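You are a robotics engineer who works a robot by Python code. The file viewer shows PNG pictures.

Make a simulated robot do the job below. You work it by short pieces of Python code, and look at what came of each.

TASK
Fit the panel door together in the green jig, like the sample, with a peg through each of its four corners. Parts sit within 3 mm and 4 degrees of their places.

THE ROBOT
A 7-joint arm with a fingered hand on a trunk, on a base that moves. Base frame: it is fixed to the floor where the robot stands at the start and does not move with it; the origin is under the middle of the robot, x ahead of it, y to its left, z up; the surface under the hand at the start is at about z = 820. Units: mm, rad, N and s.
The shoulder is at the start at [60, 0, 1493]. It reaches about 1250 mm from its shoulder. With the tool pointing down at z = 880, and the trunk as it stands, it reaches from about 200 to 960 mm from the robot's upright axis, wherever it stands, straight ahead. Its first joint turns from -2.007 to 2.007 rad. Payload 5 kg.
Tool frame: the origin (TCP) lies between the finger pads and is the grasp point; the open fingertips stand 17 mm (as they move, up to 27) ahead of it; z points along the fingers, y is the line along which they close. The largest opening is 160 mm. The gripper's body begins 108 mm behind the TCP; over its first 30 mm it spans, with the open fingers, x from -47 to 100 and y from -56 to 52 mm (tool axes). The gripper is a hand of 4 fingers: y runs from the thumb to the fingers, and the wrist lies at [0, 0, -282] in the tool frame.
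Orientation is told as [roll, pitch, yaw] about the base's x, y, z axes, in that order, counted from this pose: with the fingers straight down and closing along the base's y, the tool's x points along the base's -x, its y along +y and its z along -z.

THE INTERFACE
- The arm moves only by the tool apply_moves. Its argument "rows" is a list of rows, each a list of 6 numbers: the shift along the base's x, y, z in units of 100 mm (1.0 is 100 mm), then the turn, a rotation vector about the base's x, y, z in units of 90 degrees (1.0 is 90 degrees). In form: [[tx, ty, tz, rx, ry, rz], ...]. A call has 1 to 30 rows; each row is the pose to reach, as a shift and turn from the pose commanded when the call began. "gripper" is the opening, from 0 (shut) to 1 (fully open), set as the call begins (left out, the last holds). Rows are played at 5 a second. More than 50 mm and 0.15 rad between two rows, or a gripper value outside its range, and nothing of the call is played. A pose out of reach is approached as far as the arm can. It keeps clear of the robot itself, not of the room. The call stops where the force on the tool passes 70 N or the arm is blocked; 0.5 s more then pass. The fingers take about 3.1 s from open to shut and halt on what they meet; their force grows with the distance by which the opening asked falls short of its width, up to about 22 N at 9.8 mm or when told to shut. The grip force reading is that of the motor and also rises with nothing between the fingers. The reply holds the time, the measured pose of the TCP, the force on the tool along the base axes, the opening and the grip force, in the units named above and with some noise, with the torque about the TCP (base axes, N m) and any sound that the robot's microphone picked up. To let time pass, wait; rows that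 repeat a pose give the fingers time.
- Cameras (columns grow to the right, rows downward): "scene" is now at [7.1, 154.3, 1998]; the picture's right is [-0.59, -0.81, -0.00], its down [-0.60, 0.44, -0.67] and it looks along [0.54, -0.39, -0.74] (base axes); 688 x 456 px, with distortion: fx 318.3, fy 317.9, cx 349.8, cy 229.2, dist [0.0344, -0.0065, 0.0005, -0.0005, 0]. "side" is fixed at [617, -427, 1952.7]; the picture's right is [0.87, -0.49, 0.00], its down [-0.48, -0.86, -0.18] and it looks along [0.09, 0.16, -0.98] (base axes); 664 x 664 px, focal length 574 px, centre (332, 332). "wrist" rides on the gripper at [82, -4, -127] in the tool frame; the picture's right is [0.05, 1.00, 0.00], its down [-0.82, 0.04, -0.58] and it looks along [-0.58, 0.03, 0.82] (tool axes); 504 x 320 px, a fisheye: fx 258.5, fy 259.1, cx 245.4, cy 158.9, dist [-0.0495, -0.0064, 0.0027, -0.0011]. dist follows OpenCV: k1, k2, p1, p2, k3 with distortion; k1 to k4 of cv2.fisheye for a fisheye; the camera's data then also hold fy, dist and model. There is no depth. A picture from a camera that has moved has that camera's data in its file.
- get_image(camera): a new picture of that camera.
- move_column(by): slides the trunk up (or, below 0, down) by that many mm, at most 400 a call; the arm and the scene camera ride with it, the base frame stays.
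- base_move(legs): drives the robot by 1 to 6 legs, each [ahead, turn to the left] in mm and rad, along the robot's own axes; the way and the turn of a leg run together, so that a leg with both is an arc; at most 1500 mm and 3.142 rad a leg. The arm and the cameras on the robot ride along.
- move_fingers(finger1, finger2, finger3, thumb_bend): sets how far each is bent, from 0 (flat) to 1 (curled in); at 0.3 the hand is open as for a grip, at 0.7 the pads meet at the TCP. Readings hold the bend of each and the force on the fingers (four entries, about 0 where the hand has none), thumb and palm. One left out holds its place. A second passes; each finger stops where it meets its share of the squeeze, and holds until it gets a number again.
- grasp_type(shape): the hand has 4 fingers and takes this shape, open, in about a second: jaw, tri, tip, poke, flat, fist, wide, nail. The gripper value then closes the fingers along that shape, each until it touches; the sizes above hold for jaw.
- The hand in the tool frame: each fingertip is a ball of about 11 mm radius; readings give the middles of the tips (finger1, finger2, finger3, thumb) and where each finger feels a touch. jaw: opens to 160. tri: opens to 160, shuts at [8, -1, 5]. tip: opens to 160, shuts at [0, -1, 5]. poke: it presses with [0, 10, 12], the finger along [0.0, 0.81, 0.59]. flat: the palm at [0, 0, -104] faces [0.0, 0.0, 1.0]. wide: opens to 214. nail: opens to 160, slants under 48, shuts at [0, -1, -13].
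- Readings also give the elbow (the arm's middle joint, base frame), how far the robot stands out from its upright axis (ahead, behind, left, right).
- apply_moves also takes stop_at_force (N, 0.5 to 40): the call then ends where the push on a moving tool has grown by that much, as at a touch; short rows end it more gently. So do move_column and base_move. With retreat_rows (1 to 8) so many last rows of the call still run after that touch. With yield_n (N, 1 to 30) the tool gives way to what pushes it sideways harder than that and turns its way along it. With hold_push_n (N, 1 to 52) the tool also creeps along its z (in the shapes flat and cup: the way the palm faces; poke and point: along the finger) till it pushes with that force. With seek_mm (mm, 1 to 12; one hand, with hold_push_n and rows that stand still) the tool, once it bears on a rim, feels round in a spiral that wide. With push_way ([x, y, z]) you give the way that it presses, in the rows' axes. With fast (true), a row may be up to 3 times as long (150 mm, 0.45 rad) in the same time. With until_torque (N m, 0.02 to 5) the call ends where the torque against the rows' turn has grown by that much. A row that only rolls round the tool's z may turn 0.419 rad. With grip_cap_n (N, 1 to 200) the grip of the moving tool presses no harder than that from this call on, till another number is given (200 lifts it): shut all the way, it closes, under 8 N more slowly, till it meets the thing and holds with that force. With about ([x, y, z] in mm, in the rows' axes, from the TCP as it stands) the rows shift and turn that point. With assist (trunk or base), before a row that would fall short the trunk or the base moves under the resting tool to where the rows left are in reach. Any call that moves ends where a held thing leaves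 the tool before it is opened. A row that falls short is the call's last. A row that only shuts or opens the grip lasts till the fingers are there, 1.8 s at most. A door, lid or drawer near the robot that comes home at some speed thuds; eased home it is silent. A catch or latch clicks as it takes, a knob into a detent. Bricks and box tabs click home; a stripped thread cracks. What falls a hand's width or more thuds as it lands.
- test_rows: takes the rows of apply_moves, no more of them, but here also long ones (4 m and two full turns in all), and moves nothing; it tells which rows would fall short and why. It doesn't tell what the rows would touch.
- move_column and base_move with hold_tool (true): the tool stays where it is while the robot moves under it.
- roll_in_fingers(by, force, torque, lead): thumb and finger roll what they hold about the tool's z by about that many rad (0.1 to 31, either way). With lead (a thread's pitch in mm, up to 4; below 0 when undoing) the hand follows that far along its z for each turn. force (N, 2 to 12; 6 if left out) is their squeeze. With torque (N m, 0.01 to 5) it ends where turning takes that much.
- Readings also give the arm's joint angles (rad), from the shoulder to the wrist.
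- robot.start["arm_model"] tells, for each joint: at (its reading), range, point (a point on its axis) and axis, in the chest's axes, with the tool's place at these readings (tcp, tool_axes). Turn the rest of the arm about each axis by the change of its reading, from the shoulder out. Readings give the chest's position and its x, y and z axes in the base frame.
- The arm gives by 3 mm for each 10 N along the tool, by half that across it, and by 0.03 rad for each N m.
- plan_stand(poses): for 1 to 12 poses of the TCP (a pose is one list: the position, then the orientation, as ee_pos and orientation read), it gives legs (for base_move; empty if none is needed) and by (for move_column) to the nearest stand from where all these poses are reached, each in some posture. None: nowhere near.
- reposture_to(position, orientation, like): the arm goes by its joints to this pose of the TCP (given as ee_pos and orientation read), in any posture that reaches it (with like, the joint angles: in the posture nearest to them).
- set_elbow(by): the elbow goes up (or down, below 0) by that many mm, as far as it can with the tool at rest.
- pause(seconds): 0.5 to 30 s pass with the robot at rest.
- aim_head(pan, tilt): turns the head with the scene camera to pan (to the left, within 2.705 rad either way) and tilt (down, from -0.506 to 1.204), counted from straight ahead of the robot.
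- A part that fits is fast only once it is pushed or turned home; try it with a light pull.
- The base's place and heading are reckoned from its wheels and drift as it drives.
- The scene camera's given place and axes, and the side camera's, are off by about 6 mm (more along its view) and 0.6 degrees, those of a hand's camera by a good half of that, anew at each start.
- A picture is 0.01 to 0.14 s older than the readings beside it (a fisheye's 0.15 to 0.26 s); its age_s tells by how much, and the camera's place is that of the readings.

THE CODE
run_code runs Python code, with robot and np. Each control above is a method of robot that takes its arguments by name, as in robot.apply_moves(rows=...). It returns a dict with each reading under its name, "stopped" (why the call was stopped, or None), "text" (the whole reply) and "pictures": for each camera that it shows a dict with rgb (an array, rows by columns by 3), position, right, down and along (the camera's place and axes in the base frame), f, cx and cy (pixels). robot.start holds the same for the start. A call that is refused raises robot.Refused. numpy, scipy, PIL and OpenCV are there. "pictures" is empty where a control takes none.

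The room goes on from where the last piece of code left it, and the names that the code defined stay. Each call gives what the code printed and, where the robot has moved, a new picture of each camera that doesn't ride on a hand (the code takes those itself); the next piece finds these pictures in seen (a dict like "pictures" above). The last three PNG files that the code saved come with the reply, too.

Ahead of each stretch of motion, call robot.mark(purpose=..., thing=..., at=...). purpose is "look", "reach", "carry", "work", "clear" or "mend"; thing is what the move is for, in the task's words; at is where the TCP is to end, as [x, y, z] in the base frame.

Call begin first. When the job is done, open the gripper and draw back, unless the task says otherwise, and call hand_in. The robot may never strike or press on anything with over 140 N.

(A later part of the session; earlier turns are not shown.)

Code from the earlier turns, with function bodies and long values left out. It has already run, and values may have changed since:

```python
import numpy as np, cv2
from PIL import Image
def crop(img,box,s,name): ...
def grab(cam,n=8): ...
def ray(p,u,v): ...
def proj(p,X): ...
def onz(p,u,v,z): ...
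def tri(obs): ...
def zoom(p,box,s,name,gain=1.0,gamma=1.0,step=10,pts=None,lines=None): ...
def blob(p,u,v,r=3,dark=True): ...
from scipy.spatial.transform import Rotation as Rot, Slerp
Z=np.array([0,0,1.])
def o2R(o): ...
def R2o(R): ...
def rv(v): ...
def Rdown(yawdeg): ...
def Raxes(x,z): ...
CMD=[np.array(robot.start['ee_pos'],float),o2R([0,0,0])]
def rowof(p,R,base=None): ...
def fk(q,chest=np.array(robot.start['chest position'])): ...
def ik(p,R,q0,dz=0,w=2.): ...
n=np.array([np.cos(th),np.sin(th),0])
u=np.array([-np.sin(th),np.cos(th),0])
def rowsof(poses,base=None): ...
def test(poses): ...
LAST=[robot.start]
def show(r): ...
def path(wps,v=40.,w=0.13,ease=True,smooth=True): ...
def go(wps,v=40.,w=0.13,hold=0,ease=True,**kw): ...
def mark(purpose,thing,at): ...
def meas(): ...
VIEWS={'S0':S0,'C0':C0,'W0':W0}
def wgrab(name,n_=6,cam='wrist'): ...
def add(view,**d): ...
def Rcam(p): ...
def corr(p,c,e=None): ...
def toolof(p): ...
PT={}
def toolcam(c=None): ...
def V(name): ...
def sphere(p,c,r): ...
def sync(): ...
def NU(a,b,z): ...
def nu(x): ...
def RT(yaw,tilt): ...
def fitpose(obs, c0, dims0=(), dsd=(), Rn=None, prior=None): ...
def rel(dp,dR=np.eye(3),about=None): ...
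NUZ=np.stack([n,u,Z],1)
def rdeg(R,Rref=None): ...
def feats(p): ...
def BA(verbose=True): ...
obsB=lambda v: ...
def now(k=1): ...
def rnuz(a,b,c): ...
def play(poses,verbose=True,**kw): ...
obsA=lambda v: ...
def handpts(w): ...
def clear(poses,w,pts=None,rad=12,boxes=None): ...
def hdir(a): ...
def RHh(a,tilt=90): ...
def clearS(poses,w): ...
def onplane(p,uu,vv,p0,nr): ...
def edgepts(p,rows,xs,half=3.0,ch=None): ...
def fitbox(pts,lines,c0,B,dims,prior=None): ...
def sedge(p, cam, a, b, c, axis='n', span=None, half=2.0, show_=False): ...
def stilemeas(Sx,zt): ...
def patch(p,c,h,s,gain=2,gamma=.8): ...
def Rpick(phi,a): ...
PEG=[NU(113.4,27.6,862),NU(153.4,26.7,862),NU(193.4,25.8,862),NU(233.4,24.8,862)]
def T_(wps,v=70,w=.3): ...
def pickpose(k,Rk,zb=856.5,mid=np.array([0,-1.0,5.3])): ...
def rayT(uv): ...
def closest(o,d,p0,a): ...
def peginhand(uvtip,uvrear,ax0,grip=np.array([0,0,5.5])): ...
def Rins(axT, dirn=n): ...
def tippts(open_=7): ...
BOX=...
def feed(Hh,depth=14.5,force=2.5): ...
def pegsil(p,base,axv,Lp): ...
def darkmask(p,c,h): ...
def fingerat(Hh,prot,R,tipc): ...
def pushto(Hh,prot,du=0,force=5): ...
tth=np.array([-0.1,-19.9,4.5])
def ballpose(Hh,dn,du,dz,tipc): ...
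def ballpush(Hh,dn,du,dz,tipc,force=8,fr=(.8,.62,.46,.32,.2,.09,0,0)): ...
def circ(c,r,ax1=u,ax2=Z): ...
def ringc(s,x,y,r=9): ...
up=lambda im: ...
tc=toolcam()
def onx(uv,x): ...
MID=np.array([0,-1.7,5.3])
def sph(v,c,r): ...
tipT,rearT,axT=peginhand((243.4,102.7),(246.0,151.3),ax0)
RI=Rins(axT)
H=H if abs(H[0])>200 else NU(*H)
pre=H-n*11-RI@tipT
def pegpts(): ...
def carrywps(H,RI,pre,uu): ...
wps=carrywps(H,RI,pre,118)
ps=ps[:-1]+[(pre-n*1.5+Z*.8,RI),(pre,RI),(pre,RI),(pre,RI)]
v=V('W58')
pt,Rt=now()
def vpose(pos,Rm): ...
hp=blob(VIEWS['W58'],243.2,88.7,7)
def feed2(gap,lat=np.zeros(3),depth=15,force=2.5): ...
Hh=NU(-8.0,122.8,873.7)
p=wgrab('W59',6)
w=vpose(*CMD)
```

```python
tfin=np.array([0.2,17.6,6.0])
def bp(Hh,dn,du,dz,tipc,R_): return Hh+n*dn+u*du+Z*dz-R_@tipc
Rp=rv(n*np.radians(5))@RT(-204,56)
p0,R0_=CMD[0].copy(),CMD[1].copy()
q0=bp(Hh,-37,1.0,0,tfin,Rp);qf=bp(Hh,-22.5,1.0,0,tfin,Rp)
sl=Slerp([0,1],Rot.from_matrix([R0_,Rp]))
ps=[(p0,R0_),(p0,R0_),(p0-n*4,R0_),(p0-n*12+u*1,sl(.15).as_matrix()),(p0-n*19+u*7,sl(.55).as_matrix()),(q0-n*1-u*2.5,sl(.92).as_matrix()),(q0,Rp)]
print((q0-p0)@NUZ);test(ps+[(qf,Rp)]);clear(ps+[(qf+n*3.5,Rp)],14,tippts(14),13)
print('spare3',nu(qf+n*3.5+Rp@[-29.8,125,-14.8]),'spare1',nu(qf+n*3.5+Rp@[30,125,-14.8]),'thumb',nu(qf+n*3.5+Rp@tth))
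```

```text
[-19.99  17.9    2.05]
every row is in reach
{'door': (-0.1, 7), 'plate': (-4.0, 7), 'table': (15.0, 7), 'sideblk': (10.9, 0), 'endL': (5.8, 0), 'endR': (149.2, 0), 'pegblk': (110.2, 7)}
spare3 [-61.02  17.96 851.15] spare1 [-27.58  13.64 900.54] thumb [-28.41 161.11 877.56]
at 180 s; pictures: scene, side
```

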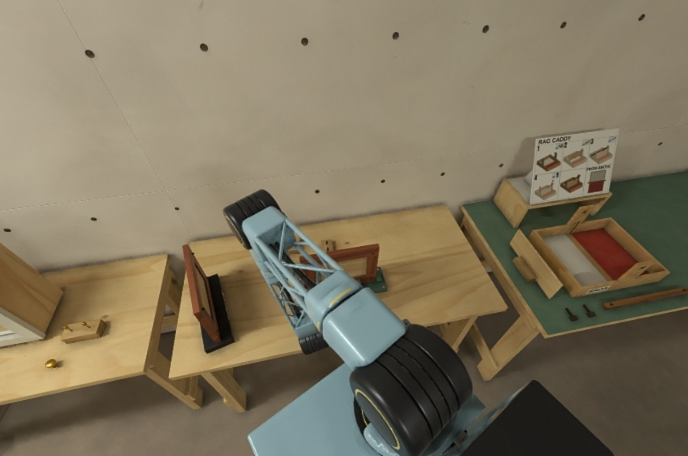

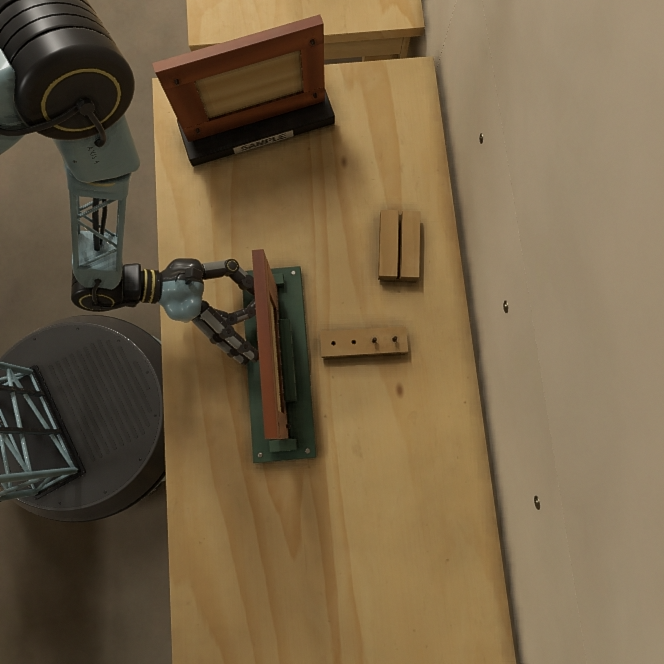

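```python
def dbox(P_,k):
    b=np.array(BOX[k],float);Q=nu(P_);return np.linalg.norm(np.maximum(0,np.maximum(b[:,0]-Q,Q-b[:,1])))
for tl in (62,56,50):
  for ro in (0,2.5,5):
    for yw in (0,-3.5):
        R_=rv(Z*np.radians(yw))@rv(n*np.radians(ro))@RT(-204,tl);q=bp(Hh,-18.5,1,0,tfin,R_)
        s3=q+R_@[-29.8,125,-14.8];s1=q+R_@[30,125,-14.8];th=q+R_@tth
        print(tl,ro,yw,'s3 plate %.1f blk %.1f | s1 door %.1f blk %.1f| th end %.1f door %.1f'%(dbox(s3,'plate')-11,dbox(s3,'sideblk')-11,dbox(s1,'door')-11,dbox(s1,'sideblk')-11,dbox(th,'endL')-14,dbox(th,'door')-14.5))
```

```text
62 0 0 s3 plate 7.0 blk 16.9 | s1 door 10.9 blk 30.8| th end 2.4 door 7.1
62 0 -3.5 s3 plate 7.8 blk 23.4 | s1 door 17.4 blk 31.3| th end 2.2 door 5.1
62 2.5 0 s3 plate 2.3 blk 16.9 | s1 door 10.9 blk 26.1| th end 4.0 door 7.1
62 2.5 -3.5 s3 plate 3.4 blk 23.4 | s1 door 17.5 blk 26.6| th end 3.8 door 5.1
62 5 0 s3 plate -2.3 blk 16.9 | s1 door 10.9 blk 21.3| th end 5.6 door 7.0
62 5 -3.5 s3 plate -0.8 blk 23.3 | s1 door 17.6 blk 21.9| th end 5.4 door 5.0
56 0 0 s3 plate 10.5 blk 18.5 | s1 door 7.1 blk 31.0| th end 2.5 door 7.0
56 0 -3.5 s3 plate 11.6 blk 25.0 | s1 door 13.6 blk 31.1| th end 2.3 door 5.1
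56 2.5 0 s3 plate 5.8 blk 18.5 | s1 door 7.1 blk 26.3| th end 4.2 door 7.0
56 2.5 -3.5 s3 plate 7.2 blk 25.0 | s1 door 13.7 blk 26.4| th end 3.9 door 5.0
56 5 0 s3 plate 1.2 blk 18.5 | s1 door 7.1 blk 21.5| th end 5.8 door 6.9
56 5 -3.5 s3 plate 3.0 blk 24.9 | s1 door 13.8 blk 21.7| th end 5.6 door 5.0
50 0 0 s3 plate 14.1 blk 19.7 | s1 door 3.3 blk 30.9| th end 2.7 door 7.0
50 0 -3.5 s3 plate 15.4 blk 26.2 | s1 door 9.8 blk 30.9| th end 2.4 door 5.0
50 2.5 0 s3 plate 9.5 blk 19.7 | s1 door 3.3 blk 26.2| th end 4.3 door 6.9
50 2.5 -3.5 s3 plate 11.0 blk 26.2 | s1 door 9.9 blk 26.2| th end 4.1 door 5.0
50 5 0 s3 plate 4.9 blk 19.7 | s1 door 3.3 blk 21.4| th end 5.9 door 6.9
50 5 -3.5 s3 plate 6.7 blk 26.1 | s1 door 10.0 blk 21.4| th end 5.7 door 4.9
at 180 s; pictures: none, as the robot has not moved
```

```python
Rp=rv(Z*np.radians(-3.5))@rv(n*np.radians(3))@RT(-204,54)
p0,R0_=CMD[0].copy(),CMD[1].copy()
q0=bp(Hh,-37,1.0,0,tfin,Rp);qf=bp(Hh,-22.5,1.0,0,tfin,Rp)
sl=Slerp([0,1],Rot.from_matrix([R0_,Rp]))
ps=[(p0,R0_),(p0,R0_),(p0,R0_),(p0-n*4,R0_),(p0-n*12+u*1,sl(.15).as_matrix()),(p0-n*19+u*7,sl(.55).as_matrix()),(q0-n*1-u*2.5,sl(.92).as_matrix()),(q0,Rp)]
mark('work','peg 2',qf)
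r=play(ps,gripper=.09)
print(r['fingertips'])
p=wgrab('W60',4);w=vpose(*CMD)
zoom(p,(220,70,320,170),9,'a.png',gain=1.5,gamma=.7,step=5,pts=np.vstack([proj(w,Hh),proj(w,Hh-n*21),proj(tc,tfin)]))
```

```text
t 183.5 stop None pos [610.5, -91.4, 879.5] ori [-0.093, 0.945, 2.581] F [-0.9, 0.5, -0.3] T [0.03, 0.01, -0.05] w 13.2 gf 0.1
  q [-0.045, 1.504, -0.019, 2.079, 0.389, -1.34, 1.862] ff [0.1, 0.1, 0.2, 0.1, 0.1, 0.0] chest [0.5, 0.6, 1488.9]
   ["joints allow a turn about the tool's z of: [2.094, -2.269]"]
[[29.6, 125.0, -15.2], [-0.3, 16.9, 7.2], [-29.7, 123.1, -13.1], [0.6, -18.8, 4.3]]
at 183 s; pictures: scene, side, a.png
```

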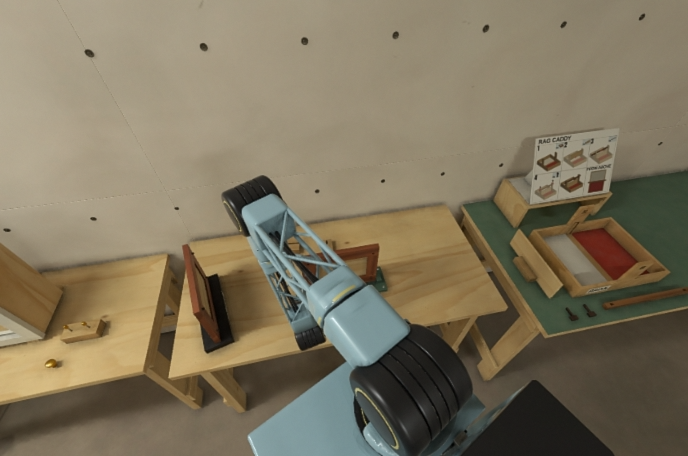

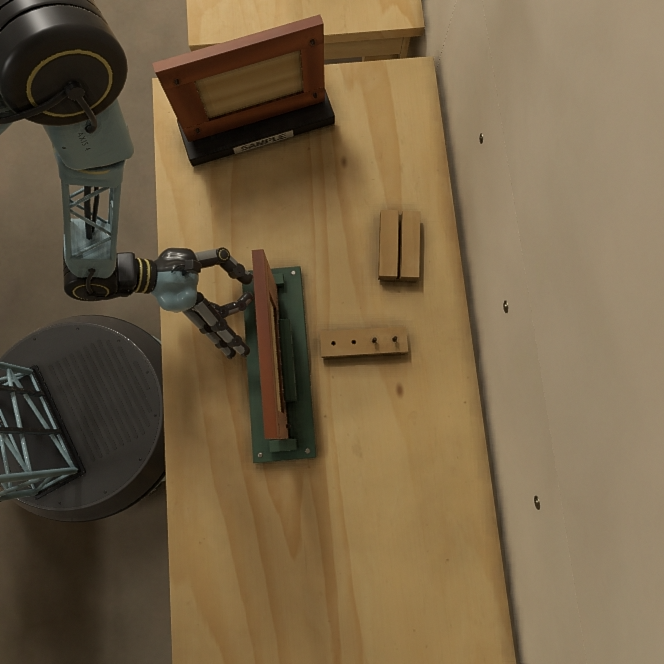

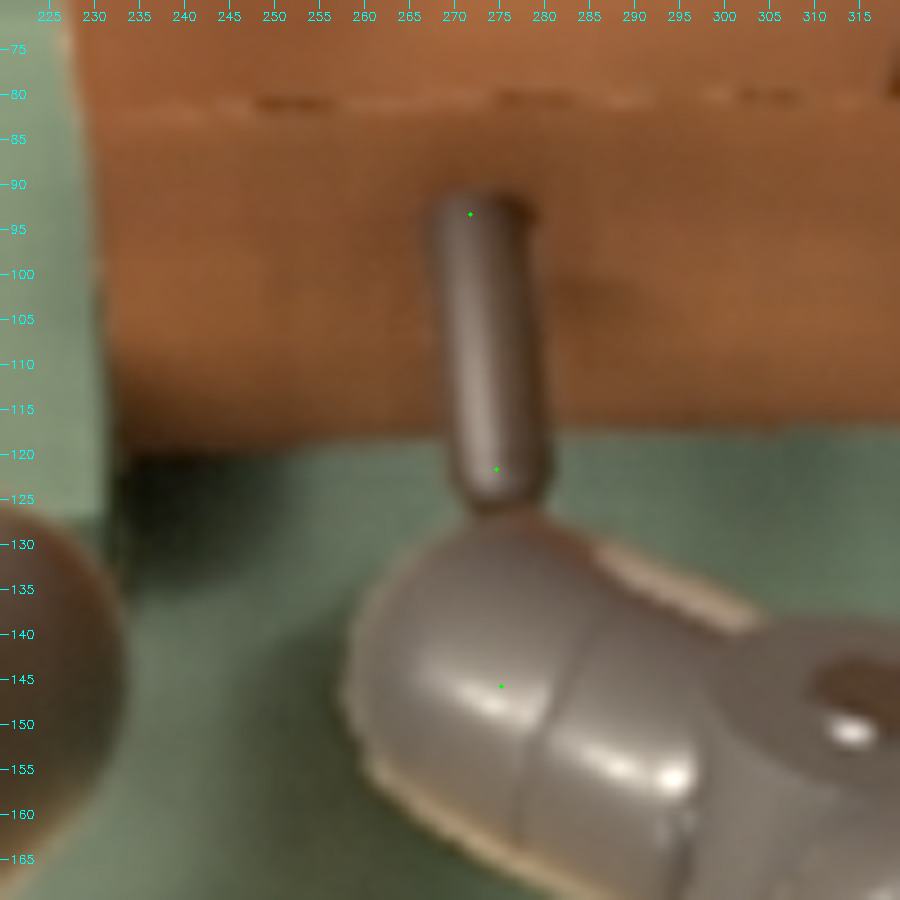

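```python
def push2(q,force=6,fr=(.82,.64,.47,.32,.19,.08,0,0,0)):
    R_=CMD[1];L=(q-CMD[0])@n
    return play([(q-n*L*f,R_) for f in fr],stop_at_force=force)
qf=bp(Hh,-23,1.0,0,tfin,Rp)
r=push2(qf)
p=wgrab('W61',6);w=vpose(*CMD);print((CMD[0]+CMD[1]@tfin-Hh)@NUZ)
zoom(p,(245,90,305,150),16,'a.png',gain=1.5,gamma=.7,step=5,pts=np.vstack([proj(w,Hh),proj(w,Hh-n*8),proj(w,Hh-n*12),proj(tc,tfin)]))
s=wgrab('S26',10,'side');sv=V('S26');zoom(s,(245,270,305,320),15,'b.png',gamma=.6,gain=1.6,pts=np.vstack([proj(sv,Hh+n*20),proj(sv,Hh+n*28)]))
```

```text
t 185.8 stop stopped in row 9: the force on the tool changed by as much as was asked; the commanded pose now lies on the row's line, as far along as the tool got pos [620.8, -94.6, 880.6] ori [-0.093, 0.945, 2.581] F [-1.1, 4.0, 1.5] T [0.01, 0.02, 0.0] w 14.0 gf 0.0
  q [-0.038, 1.494, -0.021, 2.065, 0.384, -1.318, 1.852] ff [0.0, 5.0, 0.0, 0.1, 0.0, 0.0] chest [0.5, 0.8, 1488.9]
   ['mean force: [-3.07, 4.71, 2.55]', 'touch: [-, [1.7, 22.9, 14.9], -, -]', "joints allow a turn about the tool's z of: [2.094, -2.269]", "stopped in row 9: the force on the tool changed by as much as was asked; the commanded pose now lies on the row's line, as far along as the tool got"]
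[-26.01   4.86   1.78]
at 186 s; pictures: scene, side, a.png, b.png
```

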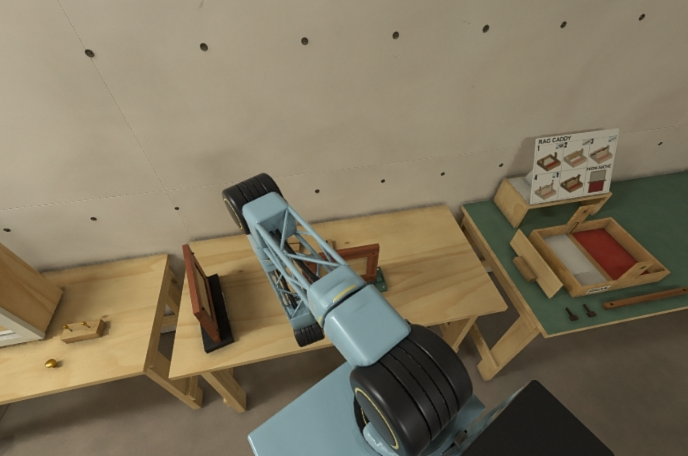

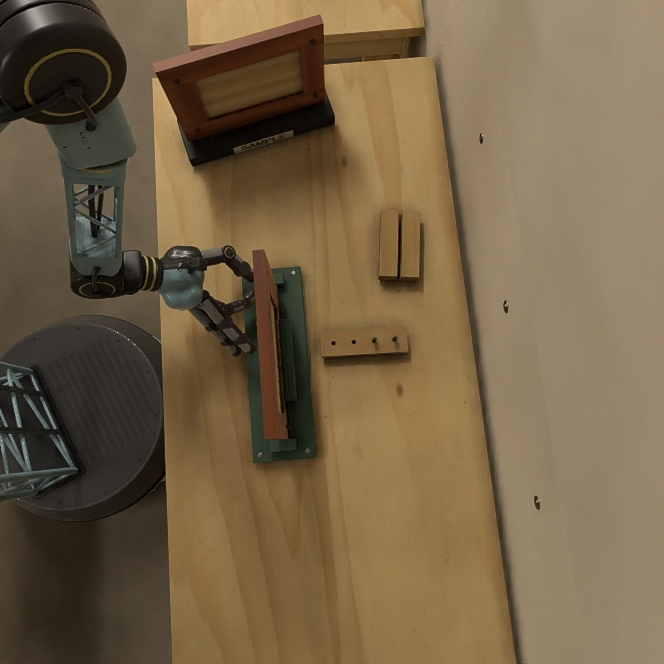

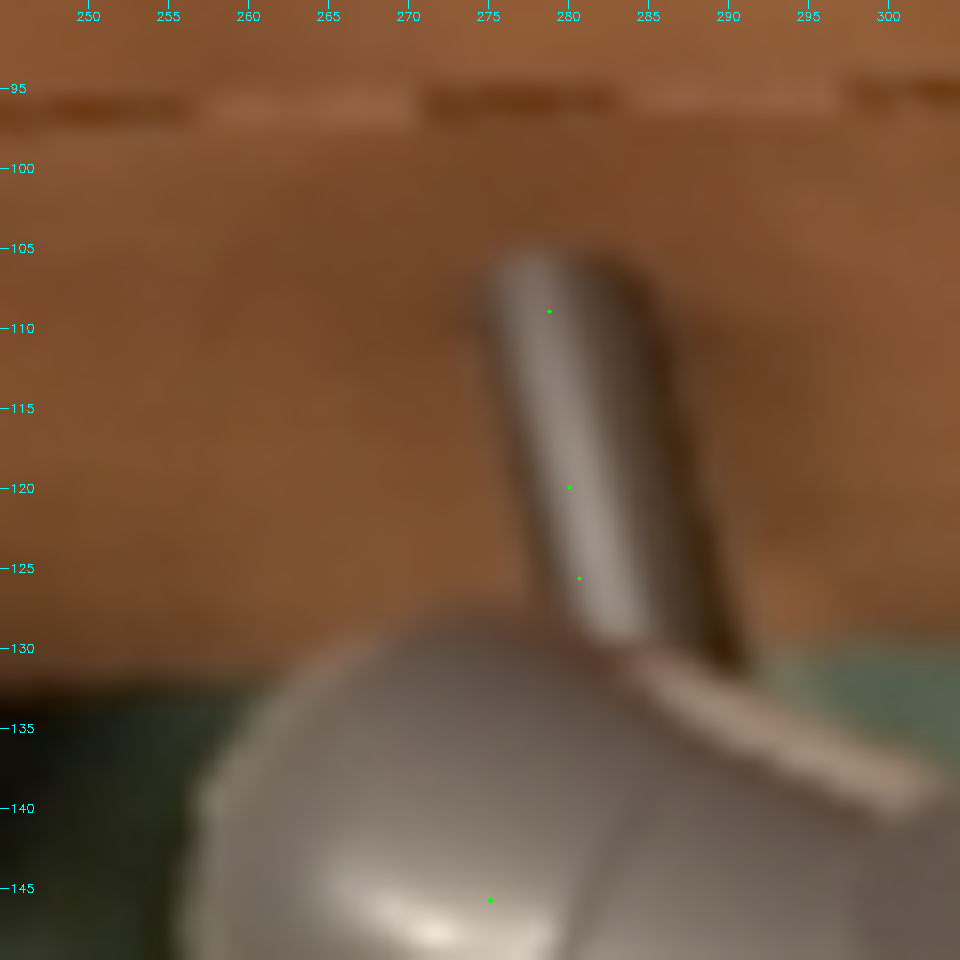

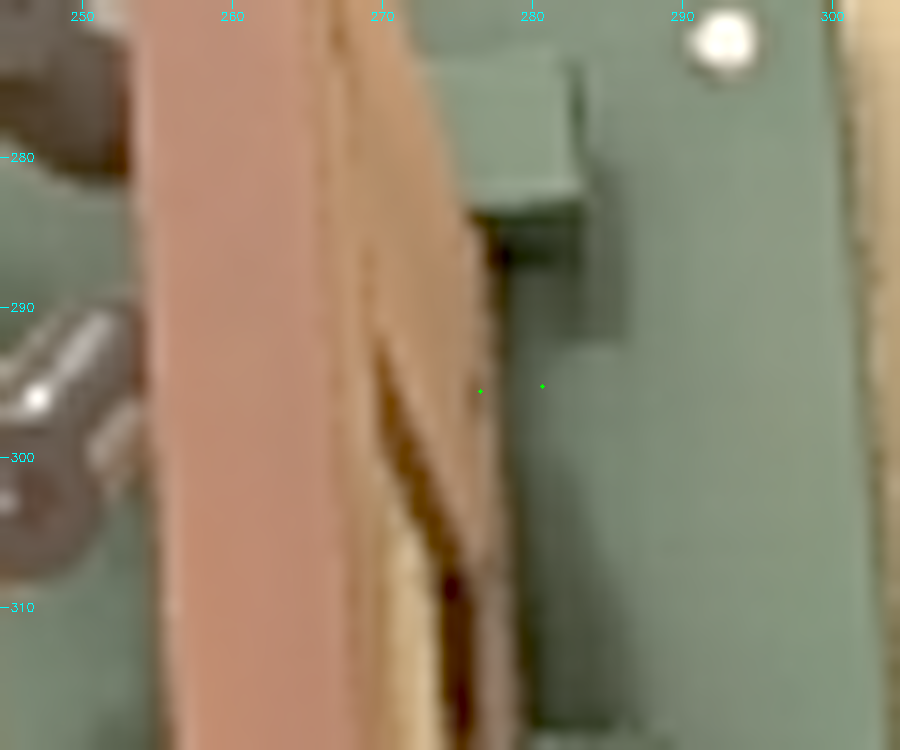

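```python
tth=np.array([0.1,-19.7,4.4])
Rq=rv(Z*np.radians(-1))@rv(n*np.radians(-16))@RT(-204,62)
p0,R0_=CMD[0].copy(),CMD[1].copy()
q0=bp(Hh,-40,-0.8,0,tth,Rq);qf=bp(Hh,-22.5,0,0,tth,Rq)
sl=Slerp([0,1],Rot.from_matrix([R0_,Rq]));S_=lambda t:sl(t).as_matrix()
print((q0-p0)@NUZ)
d_=q0-p0;dl=d_-n*(d_@n)
ps=[(p0-n*5,R0_),(p0-n*12+dl*.08,S_(.15)),(p0-n*16+dl*.35,S_(.42)),(p0-n*17+dl*.68,S_(.7)),(p0-n*15+dl*.92,S_(.93)),(q0,Rq),(q0,Rq),(q0,Rq)]
test(ps+[(qf,Rq)])
for q,R_ in ps[:6]+[(qf,Rq)]:
    s3=q+R_@[-29.8,125,-14.8];s1=q+R_@[30,125,-14.8];th=q+R_@tth;fi=q+R_@tfin;fj=q+R_@[-10,37.7,-11.6];tj=q+R_@[-14,-30,-18]
    print('th',(th-Hh)@NUZ,'s3 plate %.1f blk %.1f | s1 door %.1f | th end %.1f tj %.1f| f blk %.1f fj %.1f'%(dbox(s3,'plate')-11,dbox(s3,'sideblk')-11,dbox(s1,'door')-11,dbox(th,'endL')-14,dbox(tj,'endL')-13,dbox(fi,'sideblk')-11,dbox(fj,'sideblk')-10.5))
```

```text
[-14.38 -41.65   1.25]
every row is in reach
th [-29.99  42.07   4.66] s3 plate 16.4 blk 38.2 | s1 door 25.4 | th end 10.1 tj 32.2| f blk 39.9 fj 33.0
th [-37.14  38.68   3.86] s3 plate 24.3 blk 43.7 | s1 door 31.8 | th end 14.1 tj 37.5| f blk 38.2 fj 35.8
th [-41.35  27.23   2.58] s3 plate 33.1 blk 45.5 | s1 door 35.0 | th end 16.5 tj 40.4| f blk 29.8 fj 34.0
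th [-42.52  13.11   1.33] s3 plate 41.7 blk 46.6 | s1 door 35.7 | th end 20.2 tj 40.8| f blk 20.2 fj 32.8
th [-40.6    2.68   0.3 ] s3 plate 48.5 blk 46.7 | s1 door 33.7 | th end 24.3 tj 40.5| f blk 14.1 fj 31.7
th [-40.   -0.8   0. ] s3 plate 50.7 blk 47.2 | s1 door 33.2 | th end 26.2 tj 41.0| f blk 12.7 fj 31.5
th [-22.5  -0.    0. ] s3 plate 47.0 blk 32.8 | s1 door 15.7 | th end 18.7 tj 25.3| f blk 6.7 fj 17.4
at 186 s; pictures: scene, side
```

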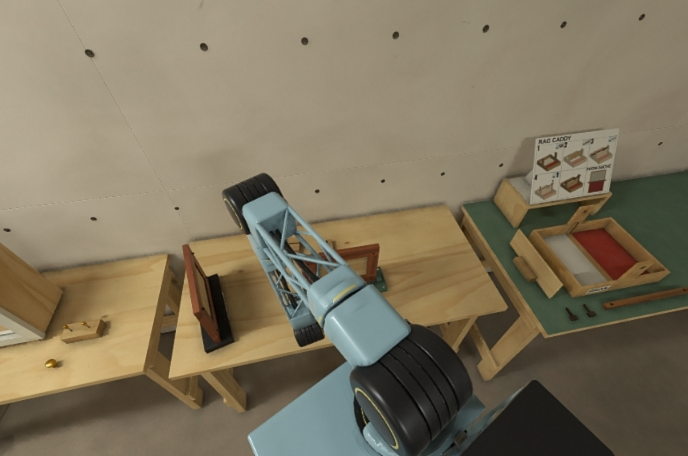

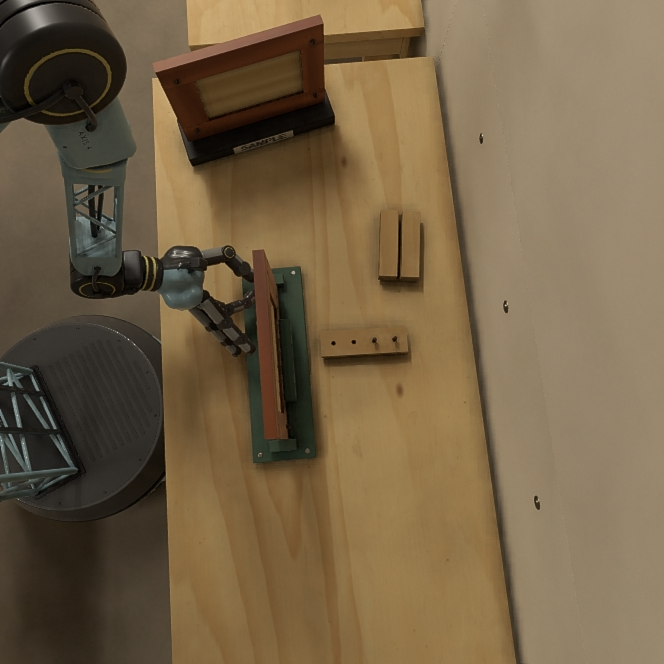

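```python
CMD[0],CMD[1]=bp(Hh,-26.2,1.0,0,tfin,Rp),Rp
p0,R0_=CMD[0].copy(),CMD[1].copy()
sl=Slerp([0,1],Rot.from_matrix([R0_,Rq]));S_=lambda t:sl(t).as_matrix()
d_=q0-p0;dl=d_-n*(d_@n)
ps=[(p0-n*5,R0_),(p0-n*12+dl*.08,S_(.15)),(p0-n*16+dl*.35,S_(.42)),(p0-n*17+dl*.68,S_(.7)),(p0-n*15+dl*.92,S_(.93)),(q0,Rq),(q0,Rq),(q0,Rq)]
mark('mend','peg 2',q0)
r=play(ps)
p=wgrab('W62',6);w=vpose(*CMD)
print('cmd-ee',(CMD[0]-np.array(r['ee_pos']))@NUZ,'cmd-now',(CMD[0]-now()[0])@NUZ)
zoom(p,(170,70,270,170),9,'a.png',gain=1.5,gamma=.7,step=5,pts=np.vstack([proj(w,Hh),proj(w,Hh-n*19),proj(tc,tth)]))
```

```text
t 187.5 stop None pos [591.7, -123.8, 884.4] ori [0.542, 1.019, -3.107] F [0.1, -0.5, 0.0] T [0.0, -0.01, 0.01] w 14.1 gf 0.1
  q [-0.164, 1.597, -0.082, 2.035, 0.611, -1.442, 1.649] ff [0.0, 0.1, 0.0, 0.1, 0.1, 0.0] chest [0.3, -1.0, 1491.9]
   ['mean force: [-0.09, 0.22, -0.21]', "joints allow a turn about the tool's z of: [2.269, -2.094]"]
cmd-ee [ 0.26 -1.23 -3.37] cmd-now [-0.31 -1.52 -1.9 ]
at 188 s; pictures: scene, side, a.png
```

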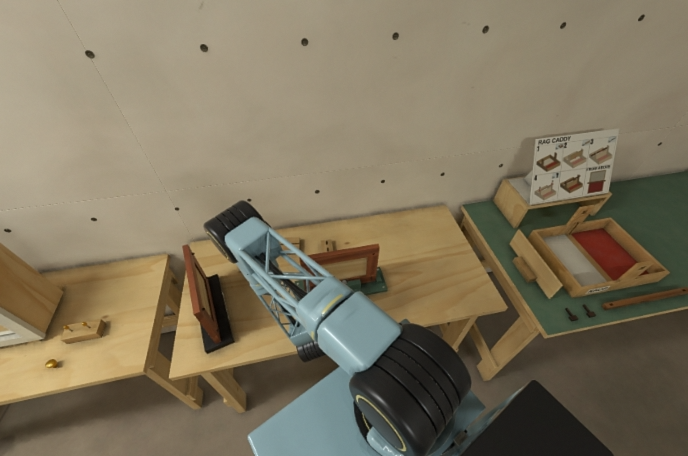

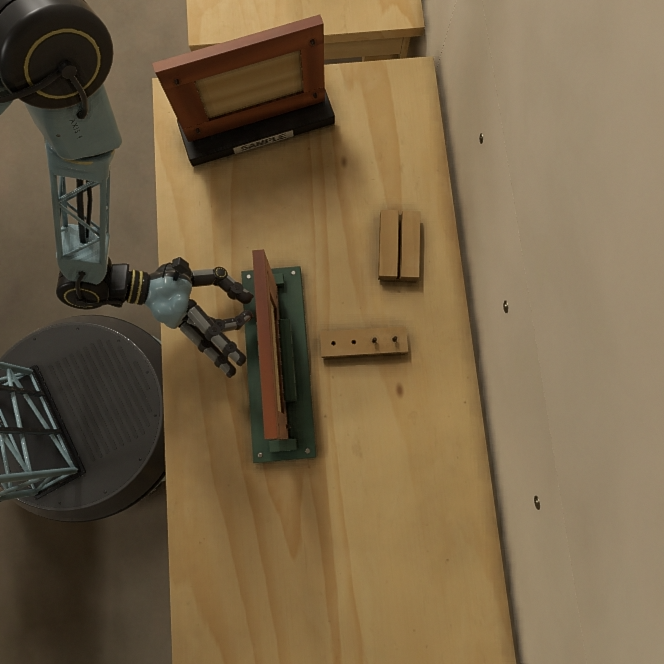

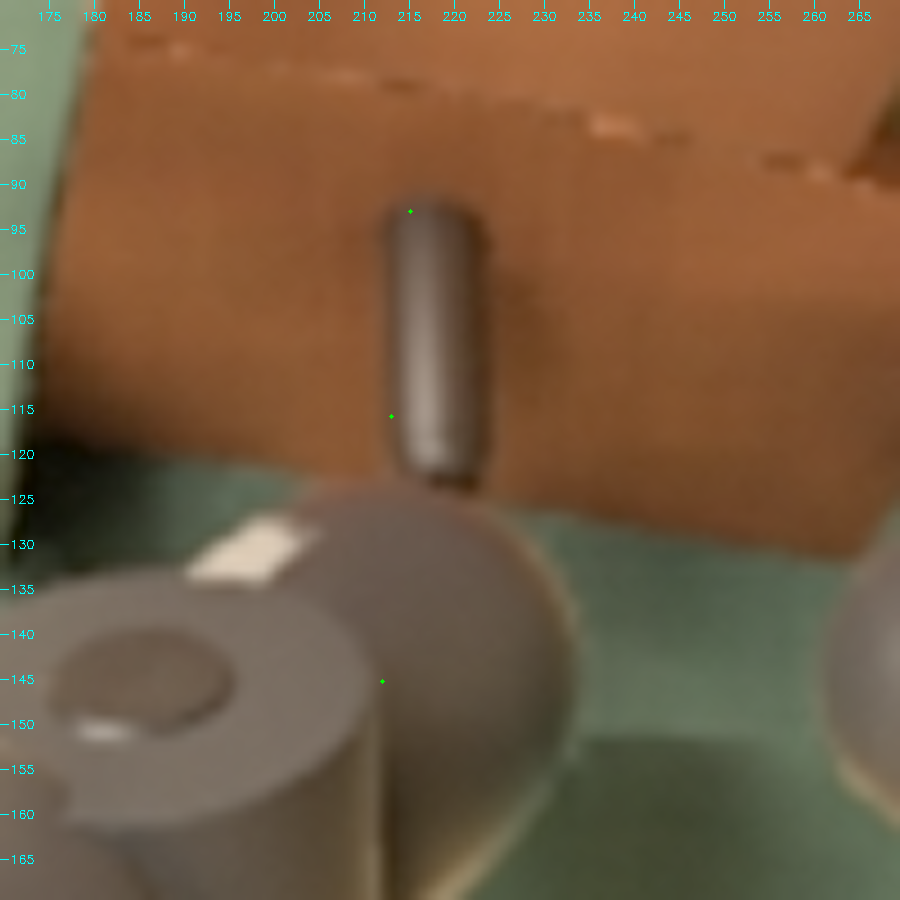

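```python
CMD[0]=(now()[0]+np.array(LAST[0]['ee_pos']))/2
w=vpose(*CMD);print(proj(w,Hh),(onplane(w,217.8,96,Hh,n)-Hh)@NUZ,'end',(onz(w,218.7,122.5,Hh[2]-.5)-Hh)@NUZ,'thumb',(CMD[0]+CMD[1]@tth-Hh)@NUZ)
print('stile top',nu(onplane(w,218,79.5,Hh,n)),'bottom',nu(onplane(w,230,126.3,Hh,n)))
```

```text
[[216.2   95.76]] [-0.   -1.11  0.06] end [-21.14  -3.16  -0.5 ] thumb [-39.97   0.58   2.64]
stile top [ -8.   125.43 889.82] bottom [ -8.   103.68 839.89]
at 188 s; pictures: none, as the robot has not moved
```

```python
ps=[(bp(Hh,dn,du,dz,tth,Rq),Rq) for dn,du,dz in ((-39.5,-1.5,.8),(-38,-2.8,-.5),(-35.5,-2.9,-.6),(-33,-2.7,-.6),(-30.5,-2.3,-.5),(-28,-1.9,-.4),(-25.7,-1.5,-.4),(-24.2,-1.4,-.4),(-23.5,-1.3,-.4),(-23.5,-1.3,-.4),(-23.5,-1.3,-.4))]
mark('work','peg 2',ps[-1][0])
r=play(ps,stop_at_force=6)
p=wgrab('W63',6);w=vpose(*CMD);print((CMD[0]+CMD[1]@tth-Hh)@NUZ,'cmd-ee',(CMD[0]-np.array(r['ee_pos']))@NUZ,'cmd-now',(CMD[0]-now()[0])@NUZ)
zoom(p,(185,90,245,150),16,'a.png',gain=1.5,gamma=.7,step=5,pts=np.vstack([proj(w,Hh),proj(w,Hh-n*8),proj(tc,tth)]))
s=wgrab('S27',10,'side');sv=V('S27');zoom(s,(245,270,305,320),15,'b.png',gamma=.6,gain=1.6,pts=np.vstack([proj(sv,Hh+n*20),proj(sv,Hh+n*28)]))
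```

```text
t 190.0 stop None pos [606.7, -133.2, 878.1] ori [0.541, 1.021, -3.109] F [0.2, 2.7, -0.2] T [-0.02, 0.03, 0.03] w 13.3 gf 0.0
  q [-0.15, 1.595, -0.094, 2.004, 0.595, -1.414, 1.637] ff [0.0, 0.5, 0.0, 0.0, 1.1, 0.1] chest [0.3, -0.8, 1491.9]
   ['mean force: [0.26, 1.1, 0.08]', 'touch: [-, [-7.5, 26.2, 9.8], -, [7.3, -22.0, 19.1]]', "joints allow a turn about the tool's z of: [2.269, -2.094]"]
[-23.5  -1.3  -0.4] cmd-ee [-0.77  0.75  2.53] cmd-now [1.09 0.18 1.56]
at 190 s; pictures: scene, side, a.png, b.png
```

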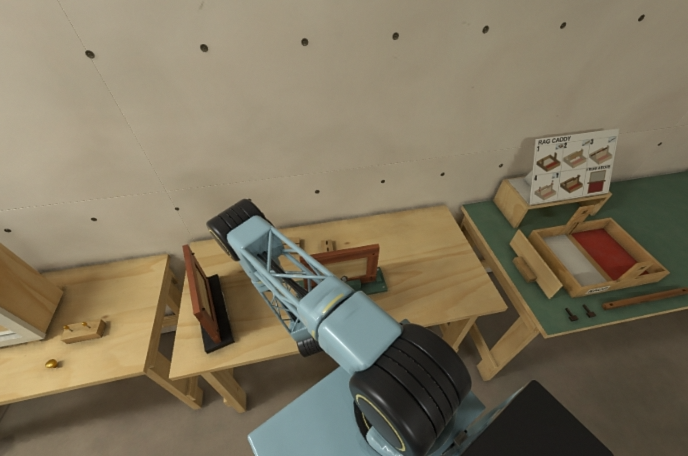

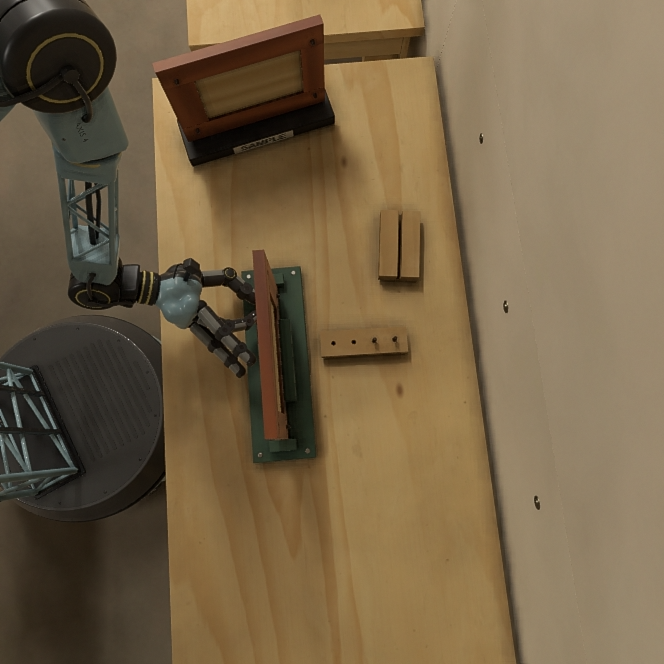

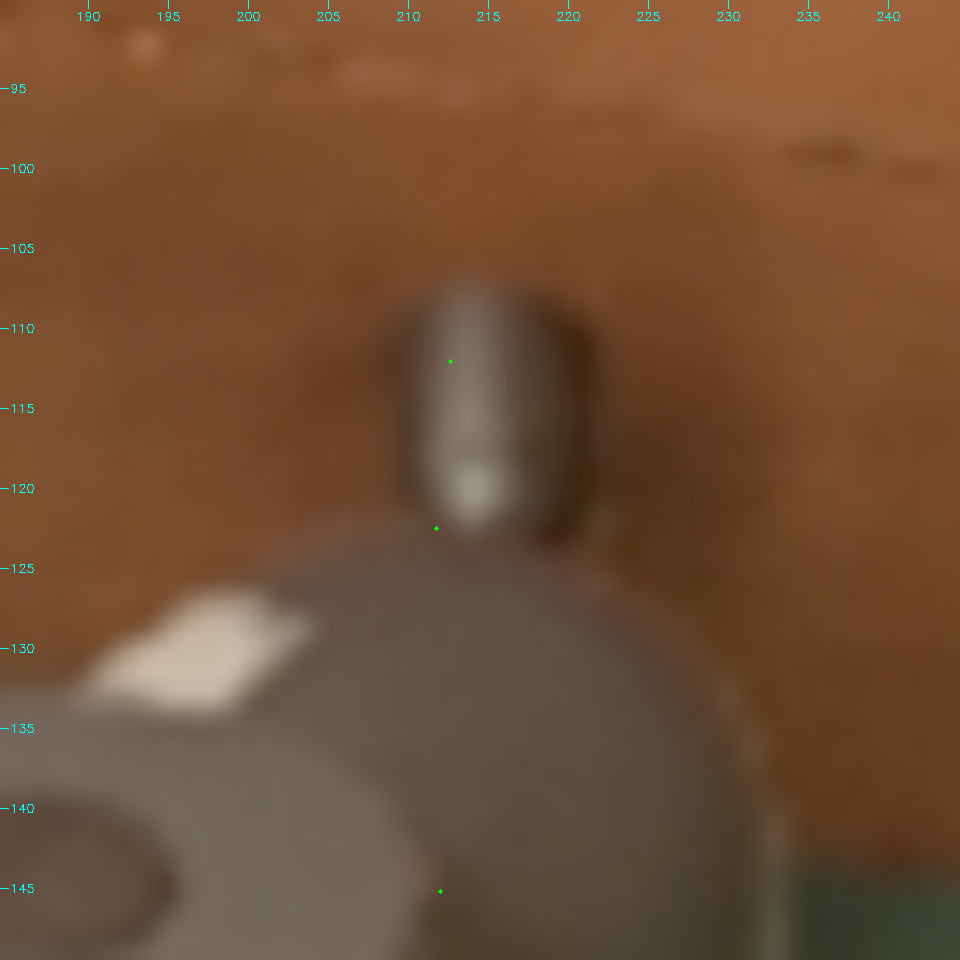

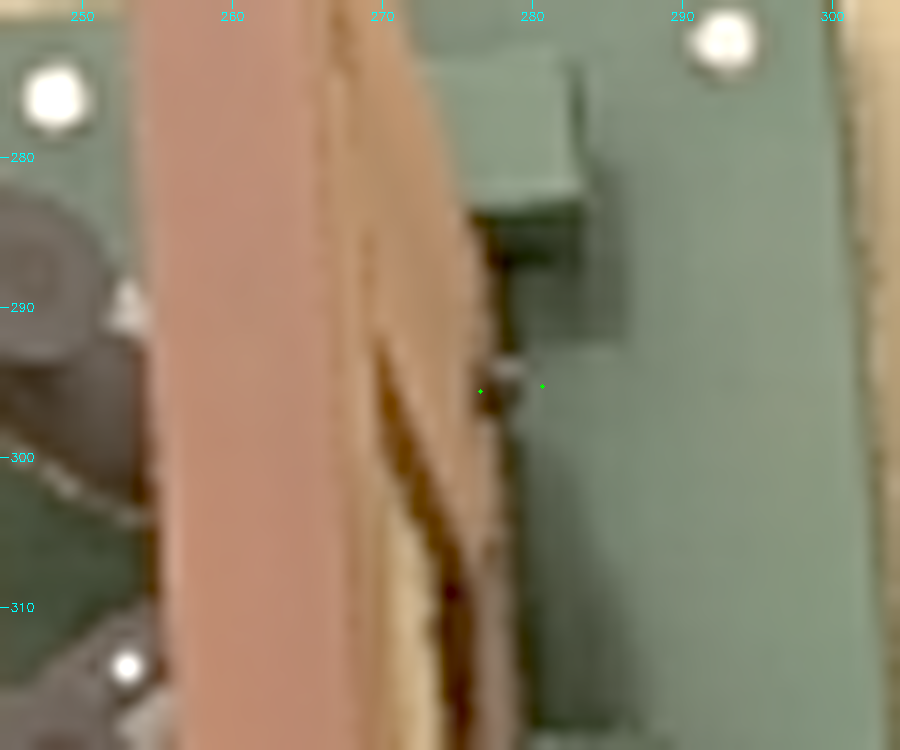

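```python
q=CMD[0]+n*2.0+Z*1.6
mark('work','peg 2',q)
r=play([(q-n*1.5,Rq),(q-n*.5,Rq),(q,Rq),(q,Rq),(q,Rq)],stop_at_force=6)
p=wgrab('W64',6);w=vpose(*CMD);print((CMD[0]+CMD[1]@tth-Hh)@NUZ,'cmd-ee',(CMD[0]-np.array(r['ee_pos']))@NUZ,'cmd-now',(CMD[0]-now()[0])@NUZ)
zoom(p,(185,90,245,150),16,'a.png',gain=1.5,gamma=.7,step=5,pts=np.vstack([proj(w,Hh),proj(w,Hh-n*8),proj(tc,tth)]))
s=wgrab('S28',10,'side');sv=V('S28');zoom(s,(245,270,305,320),15,'b.png',gamma=.6,gain=1.6,pts=np.vstack([proj(sv,Hh+n*20),proj(sv,Hh+n*28)]))
```

```text
t 191.3 stop None pos [608.2, -131.9, 880.6] ori [0.541, 1.021, -3.109] F [0.1, 2.3, -0.5] T [-0.04, 0.0, 0.06] w 14.7 gf 0.1
  q [-0.148, 1.59, -0.096, 2.005, 0.592, -1.41, 1.635] ff [0.0, 0.0, 0.0, 0.1, 2.7, 0.0] chest [0.3, -0.8, 1491.9]
   ['mean force: [-0.47, 1.89, -1.22]', 'touch: [-, -, -, [6.6, -22.9, 18.1]]', "joints allow a turn about the tool's z of: [2.269, -2.094]"]
[-21.5  -1.3   1.2] cmd-ee [ 0.39 -1.04  1.63] cmd-now [-0.25 -1.21  2.36]
at 191 s; pictures: scene, side, a.png, b.png
```

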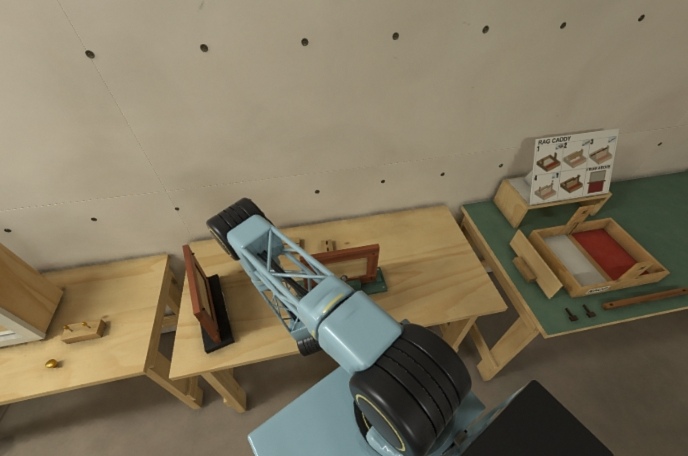

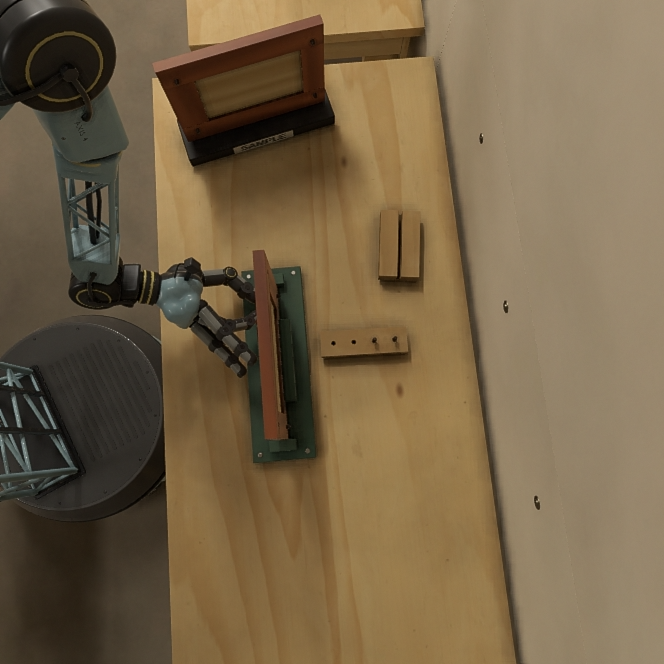

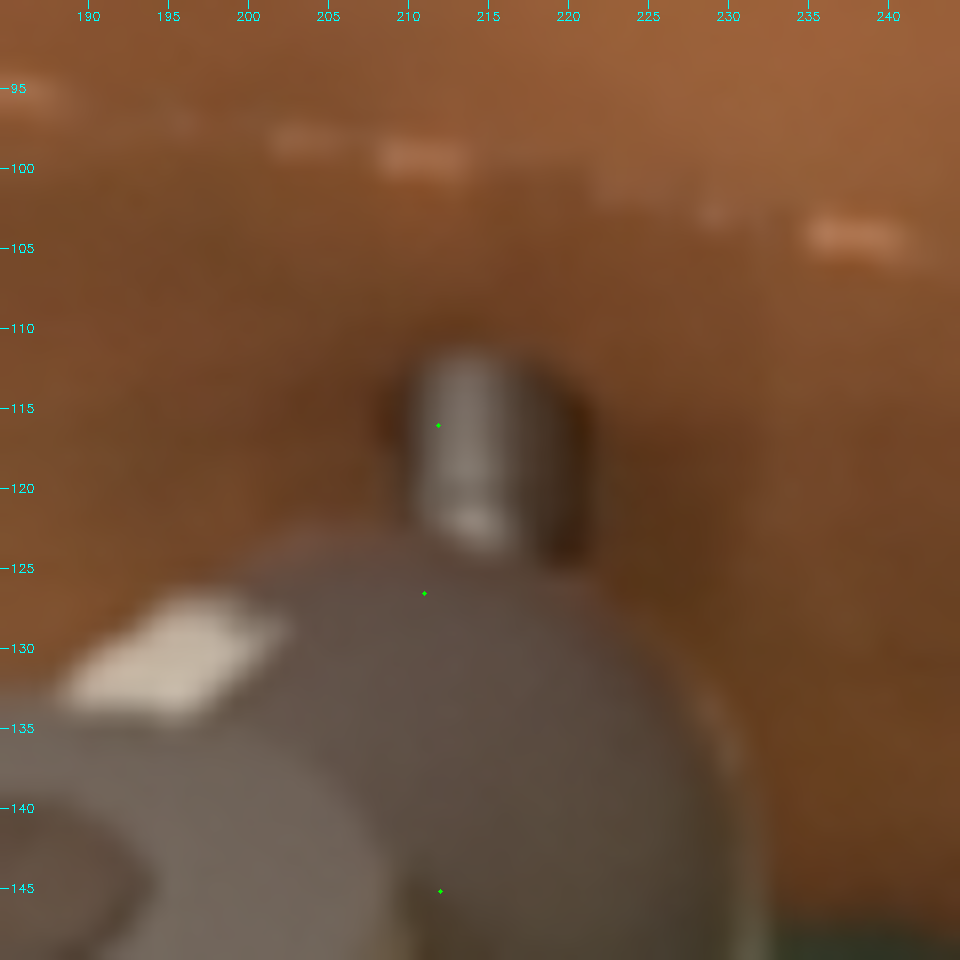

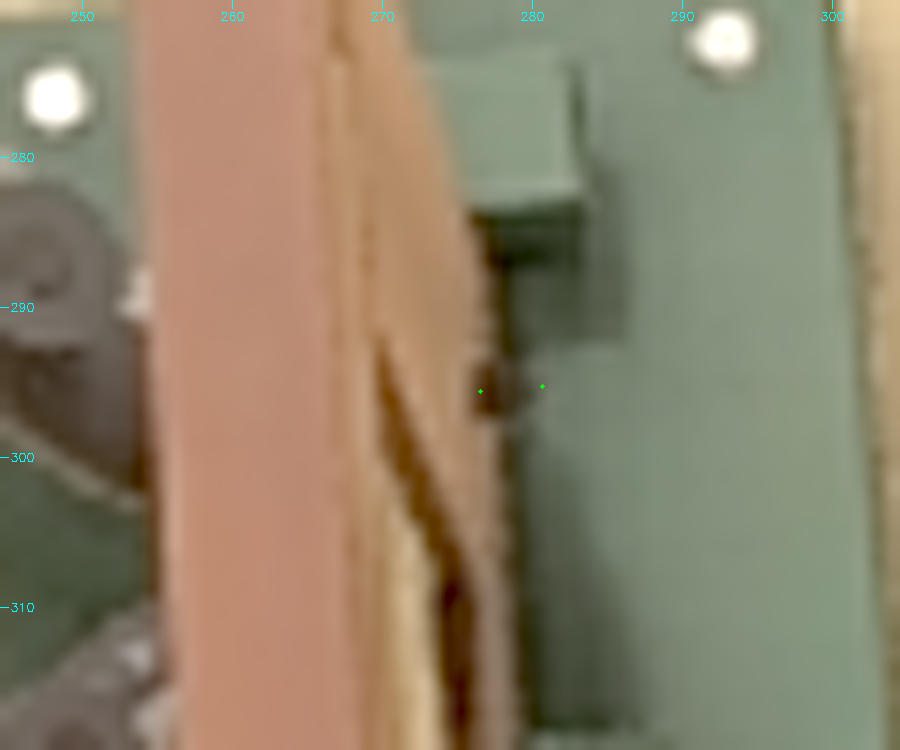

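```python
CMD[0]=CMD[0]-Z*1.8
Rk=Rpick(55,28);P=pickpose(2,Rk,857.3,MID)
def backwps(uu,P,Rk,phi):
    return [(CMD[0]-n*26+Z*8,CMD[1]),(NU(-92,uu,965),RT(-204,52)),(NU(-88,uu-5,1060),RT(-204,38)),(NU(-45,uu-18,1128),RT(-204,18)),(NU(75,60,1122),Rpick(phi*.35,5)),(NU(nu(P)[0]-32,36,1015),Rpick(phi*.8,22)),(P+Z*55,Rk),(P+Z*25,Rk)]
wps=backwps(108,P,Rk,55)
ps=path(wps,v=38,w=.13);print(len(ps))
clear(ps[1:],21,tippts(21),13);test(ps)
```

```text
21
{'door': (38.1, 9), 'plate': (55.0, 0), 'table': (47.0, 19), 'sideblk': (43.9, 0), 'endL': (54.7, 0), 'endR': (149.4, 0), 'pegblk': (26.7, 19)}
every row is in reach
at 191 s; pictures: scene, side
```

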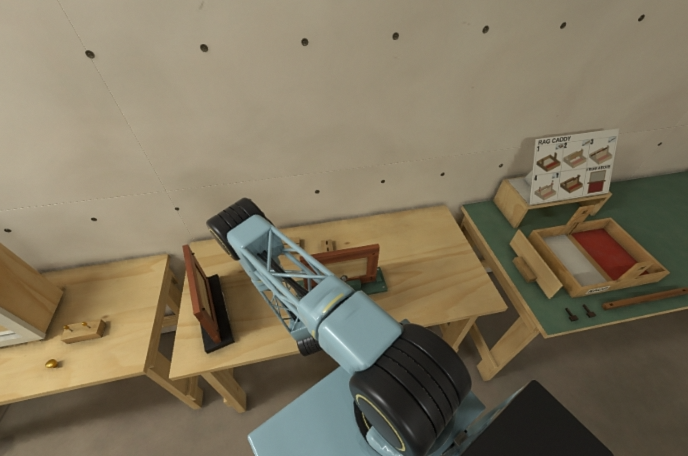

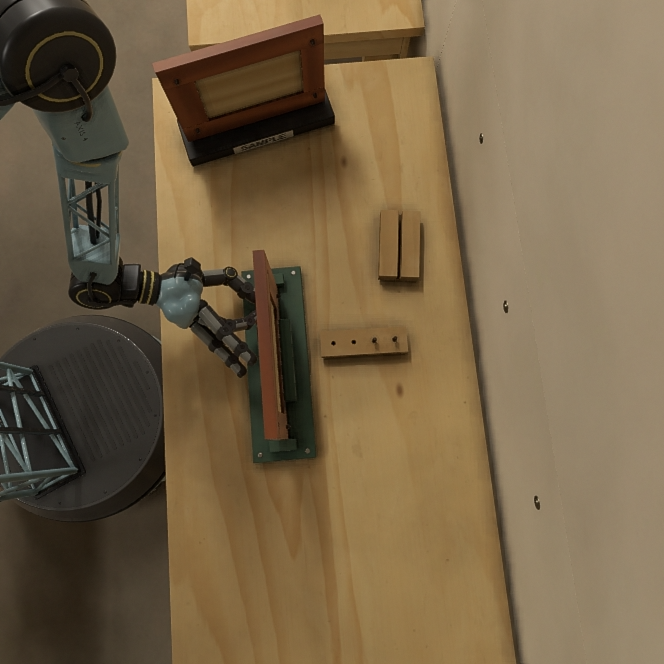

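```python
mark('clear','peg 2',ps[0][0])
p0=CMD[0].copy()
r=play([(p0-n*5+Z*.5,Rq),(p0-n*16+Z*3,Rq),(p0-n*28+Z*10,Rq)],verbose=False)
p=wgrab('W65',3)
wps=backwps(108,P,Rk,55)[1:]
ps=path(wps,v=38,w=.13)
mark('reach','peg 3',P+Z*25)
r=play(ps+[ps[-1]]*2,gripper=.13)
zoom(p,(185,70,255,140),13,'c.png',gain=1.5,gamma=.7,step=5)
p=wgrab('W66',6);w=vpose(*CMD);print('cmd-ee',(CMD[0]-np.array(r['ee_pos']))@NUZ,'cmd-now',(CMD[0]-now()[0])@NUZ)
zoom(p,(180,70,320,170),7,'a.png',gain=1.3,gamma=.7,pts=np.vstack([proj(w,PEG[2]),proj(w,PEG[2]-Z*20.5),proj(w,PEG[1]-Z*20.5)]))
s=wgrab('S29',8,'side');sv=V('S29');tips=np.array(LAST[0]['fingertips']);Wt=CMD[0]+tips@CMD[1].T
zoom(s,(340,300,440,390),10,'b.png',gamma=.7,gain=1.4,lines=[sph(sv,Wt[i],(10,10,10,12.5)[i]) for i in range(4)],pts=proj(sv,PEG[2]))
```

```text
t 197.5 stop None pos [788.9, -297.1, 887.8] ori [0.006, -0.487, -2.604] F [1.4, 0.2, 0.0] T [0.01, 0.01, -0.03] w 20.0 gf 0.0
  q [0.29, 1.658, 0.077, 0.625, -0.456, 1.241, 0.983] ff [0.1, 0.1, 0.0, 0.0, 0.0, 0.1] chest [0.4, -1.1, 1491.8]
   ['mean force: [0.16, -0.01, -0.44]', "joints allow a turn about the tool's z of: [2.094, -4.014]"]
cmd-ee [-2.29 -0.2  -0.82] cmd-now [-0.68 -1.01  0.37]
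at 198 s; pictures: scene, side, c.png, a.png, b.png
```

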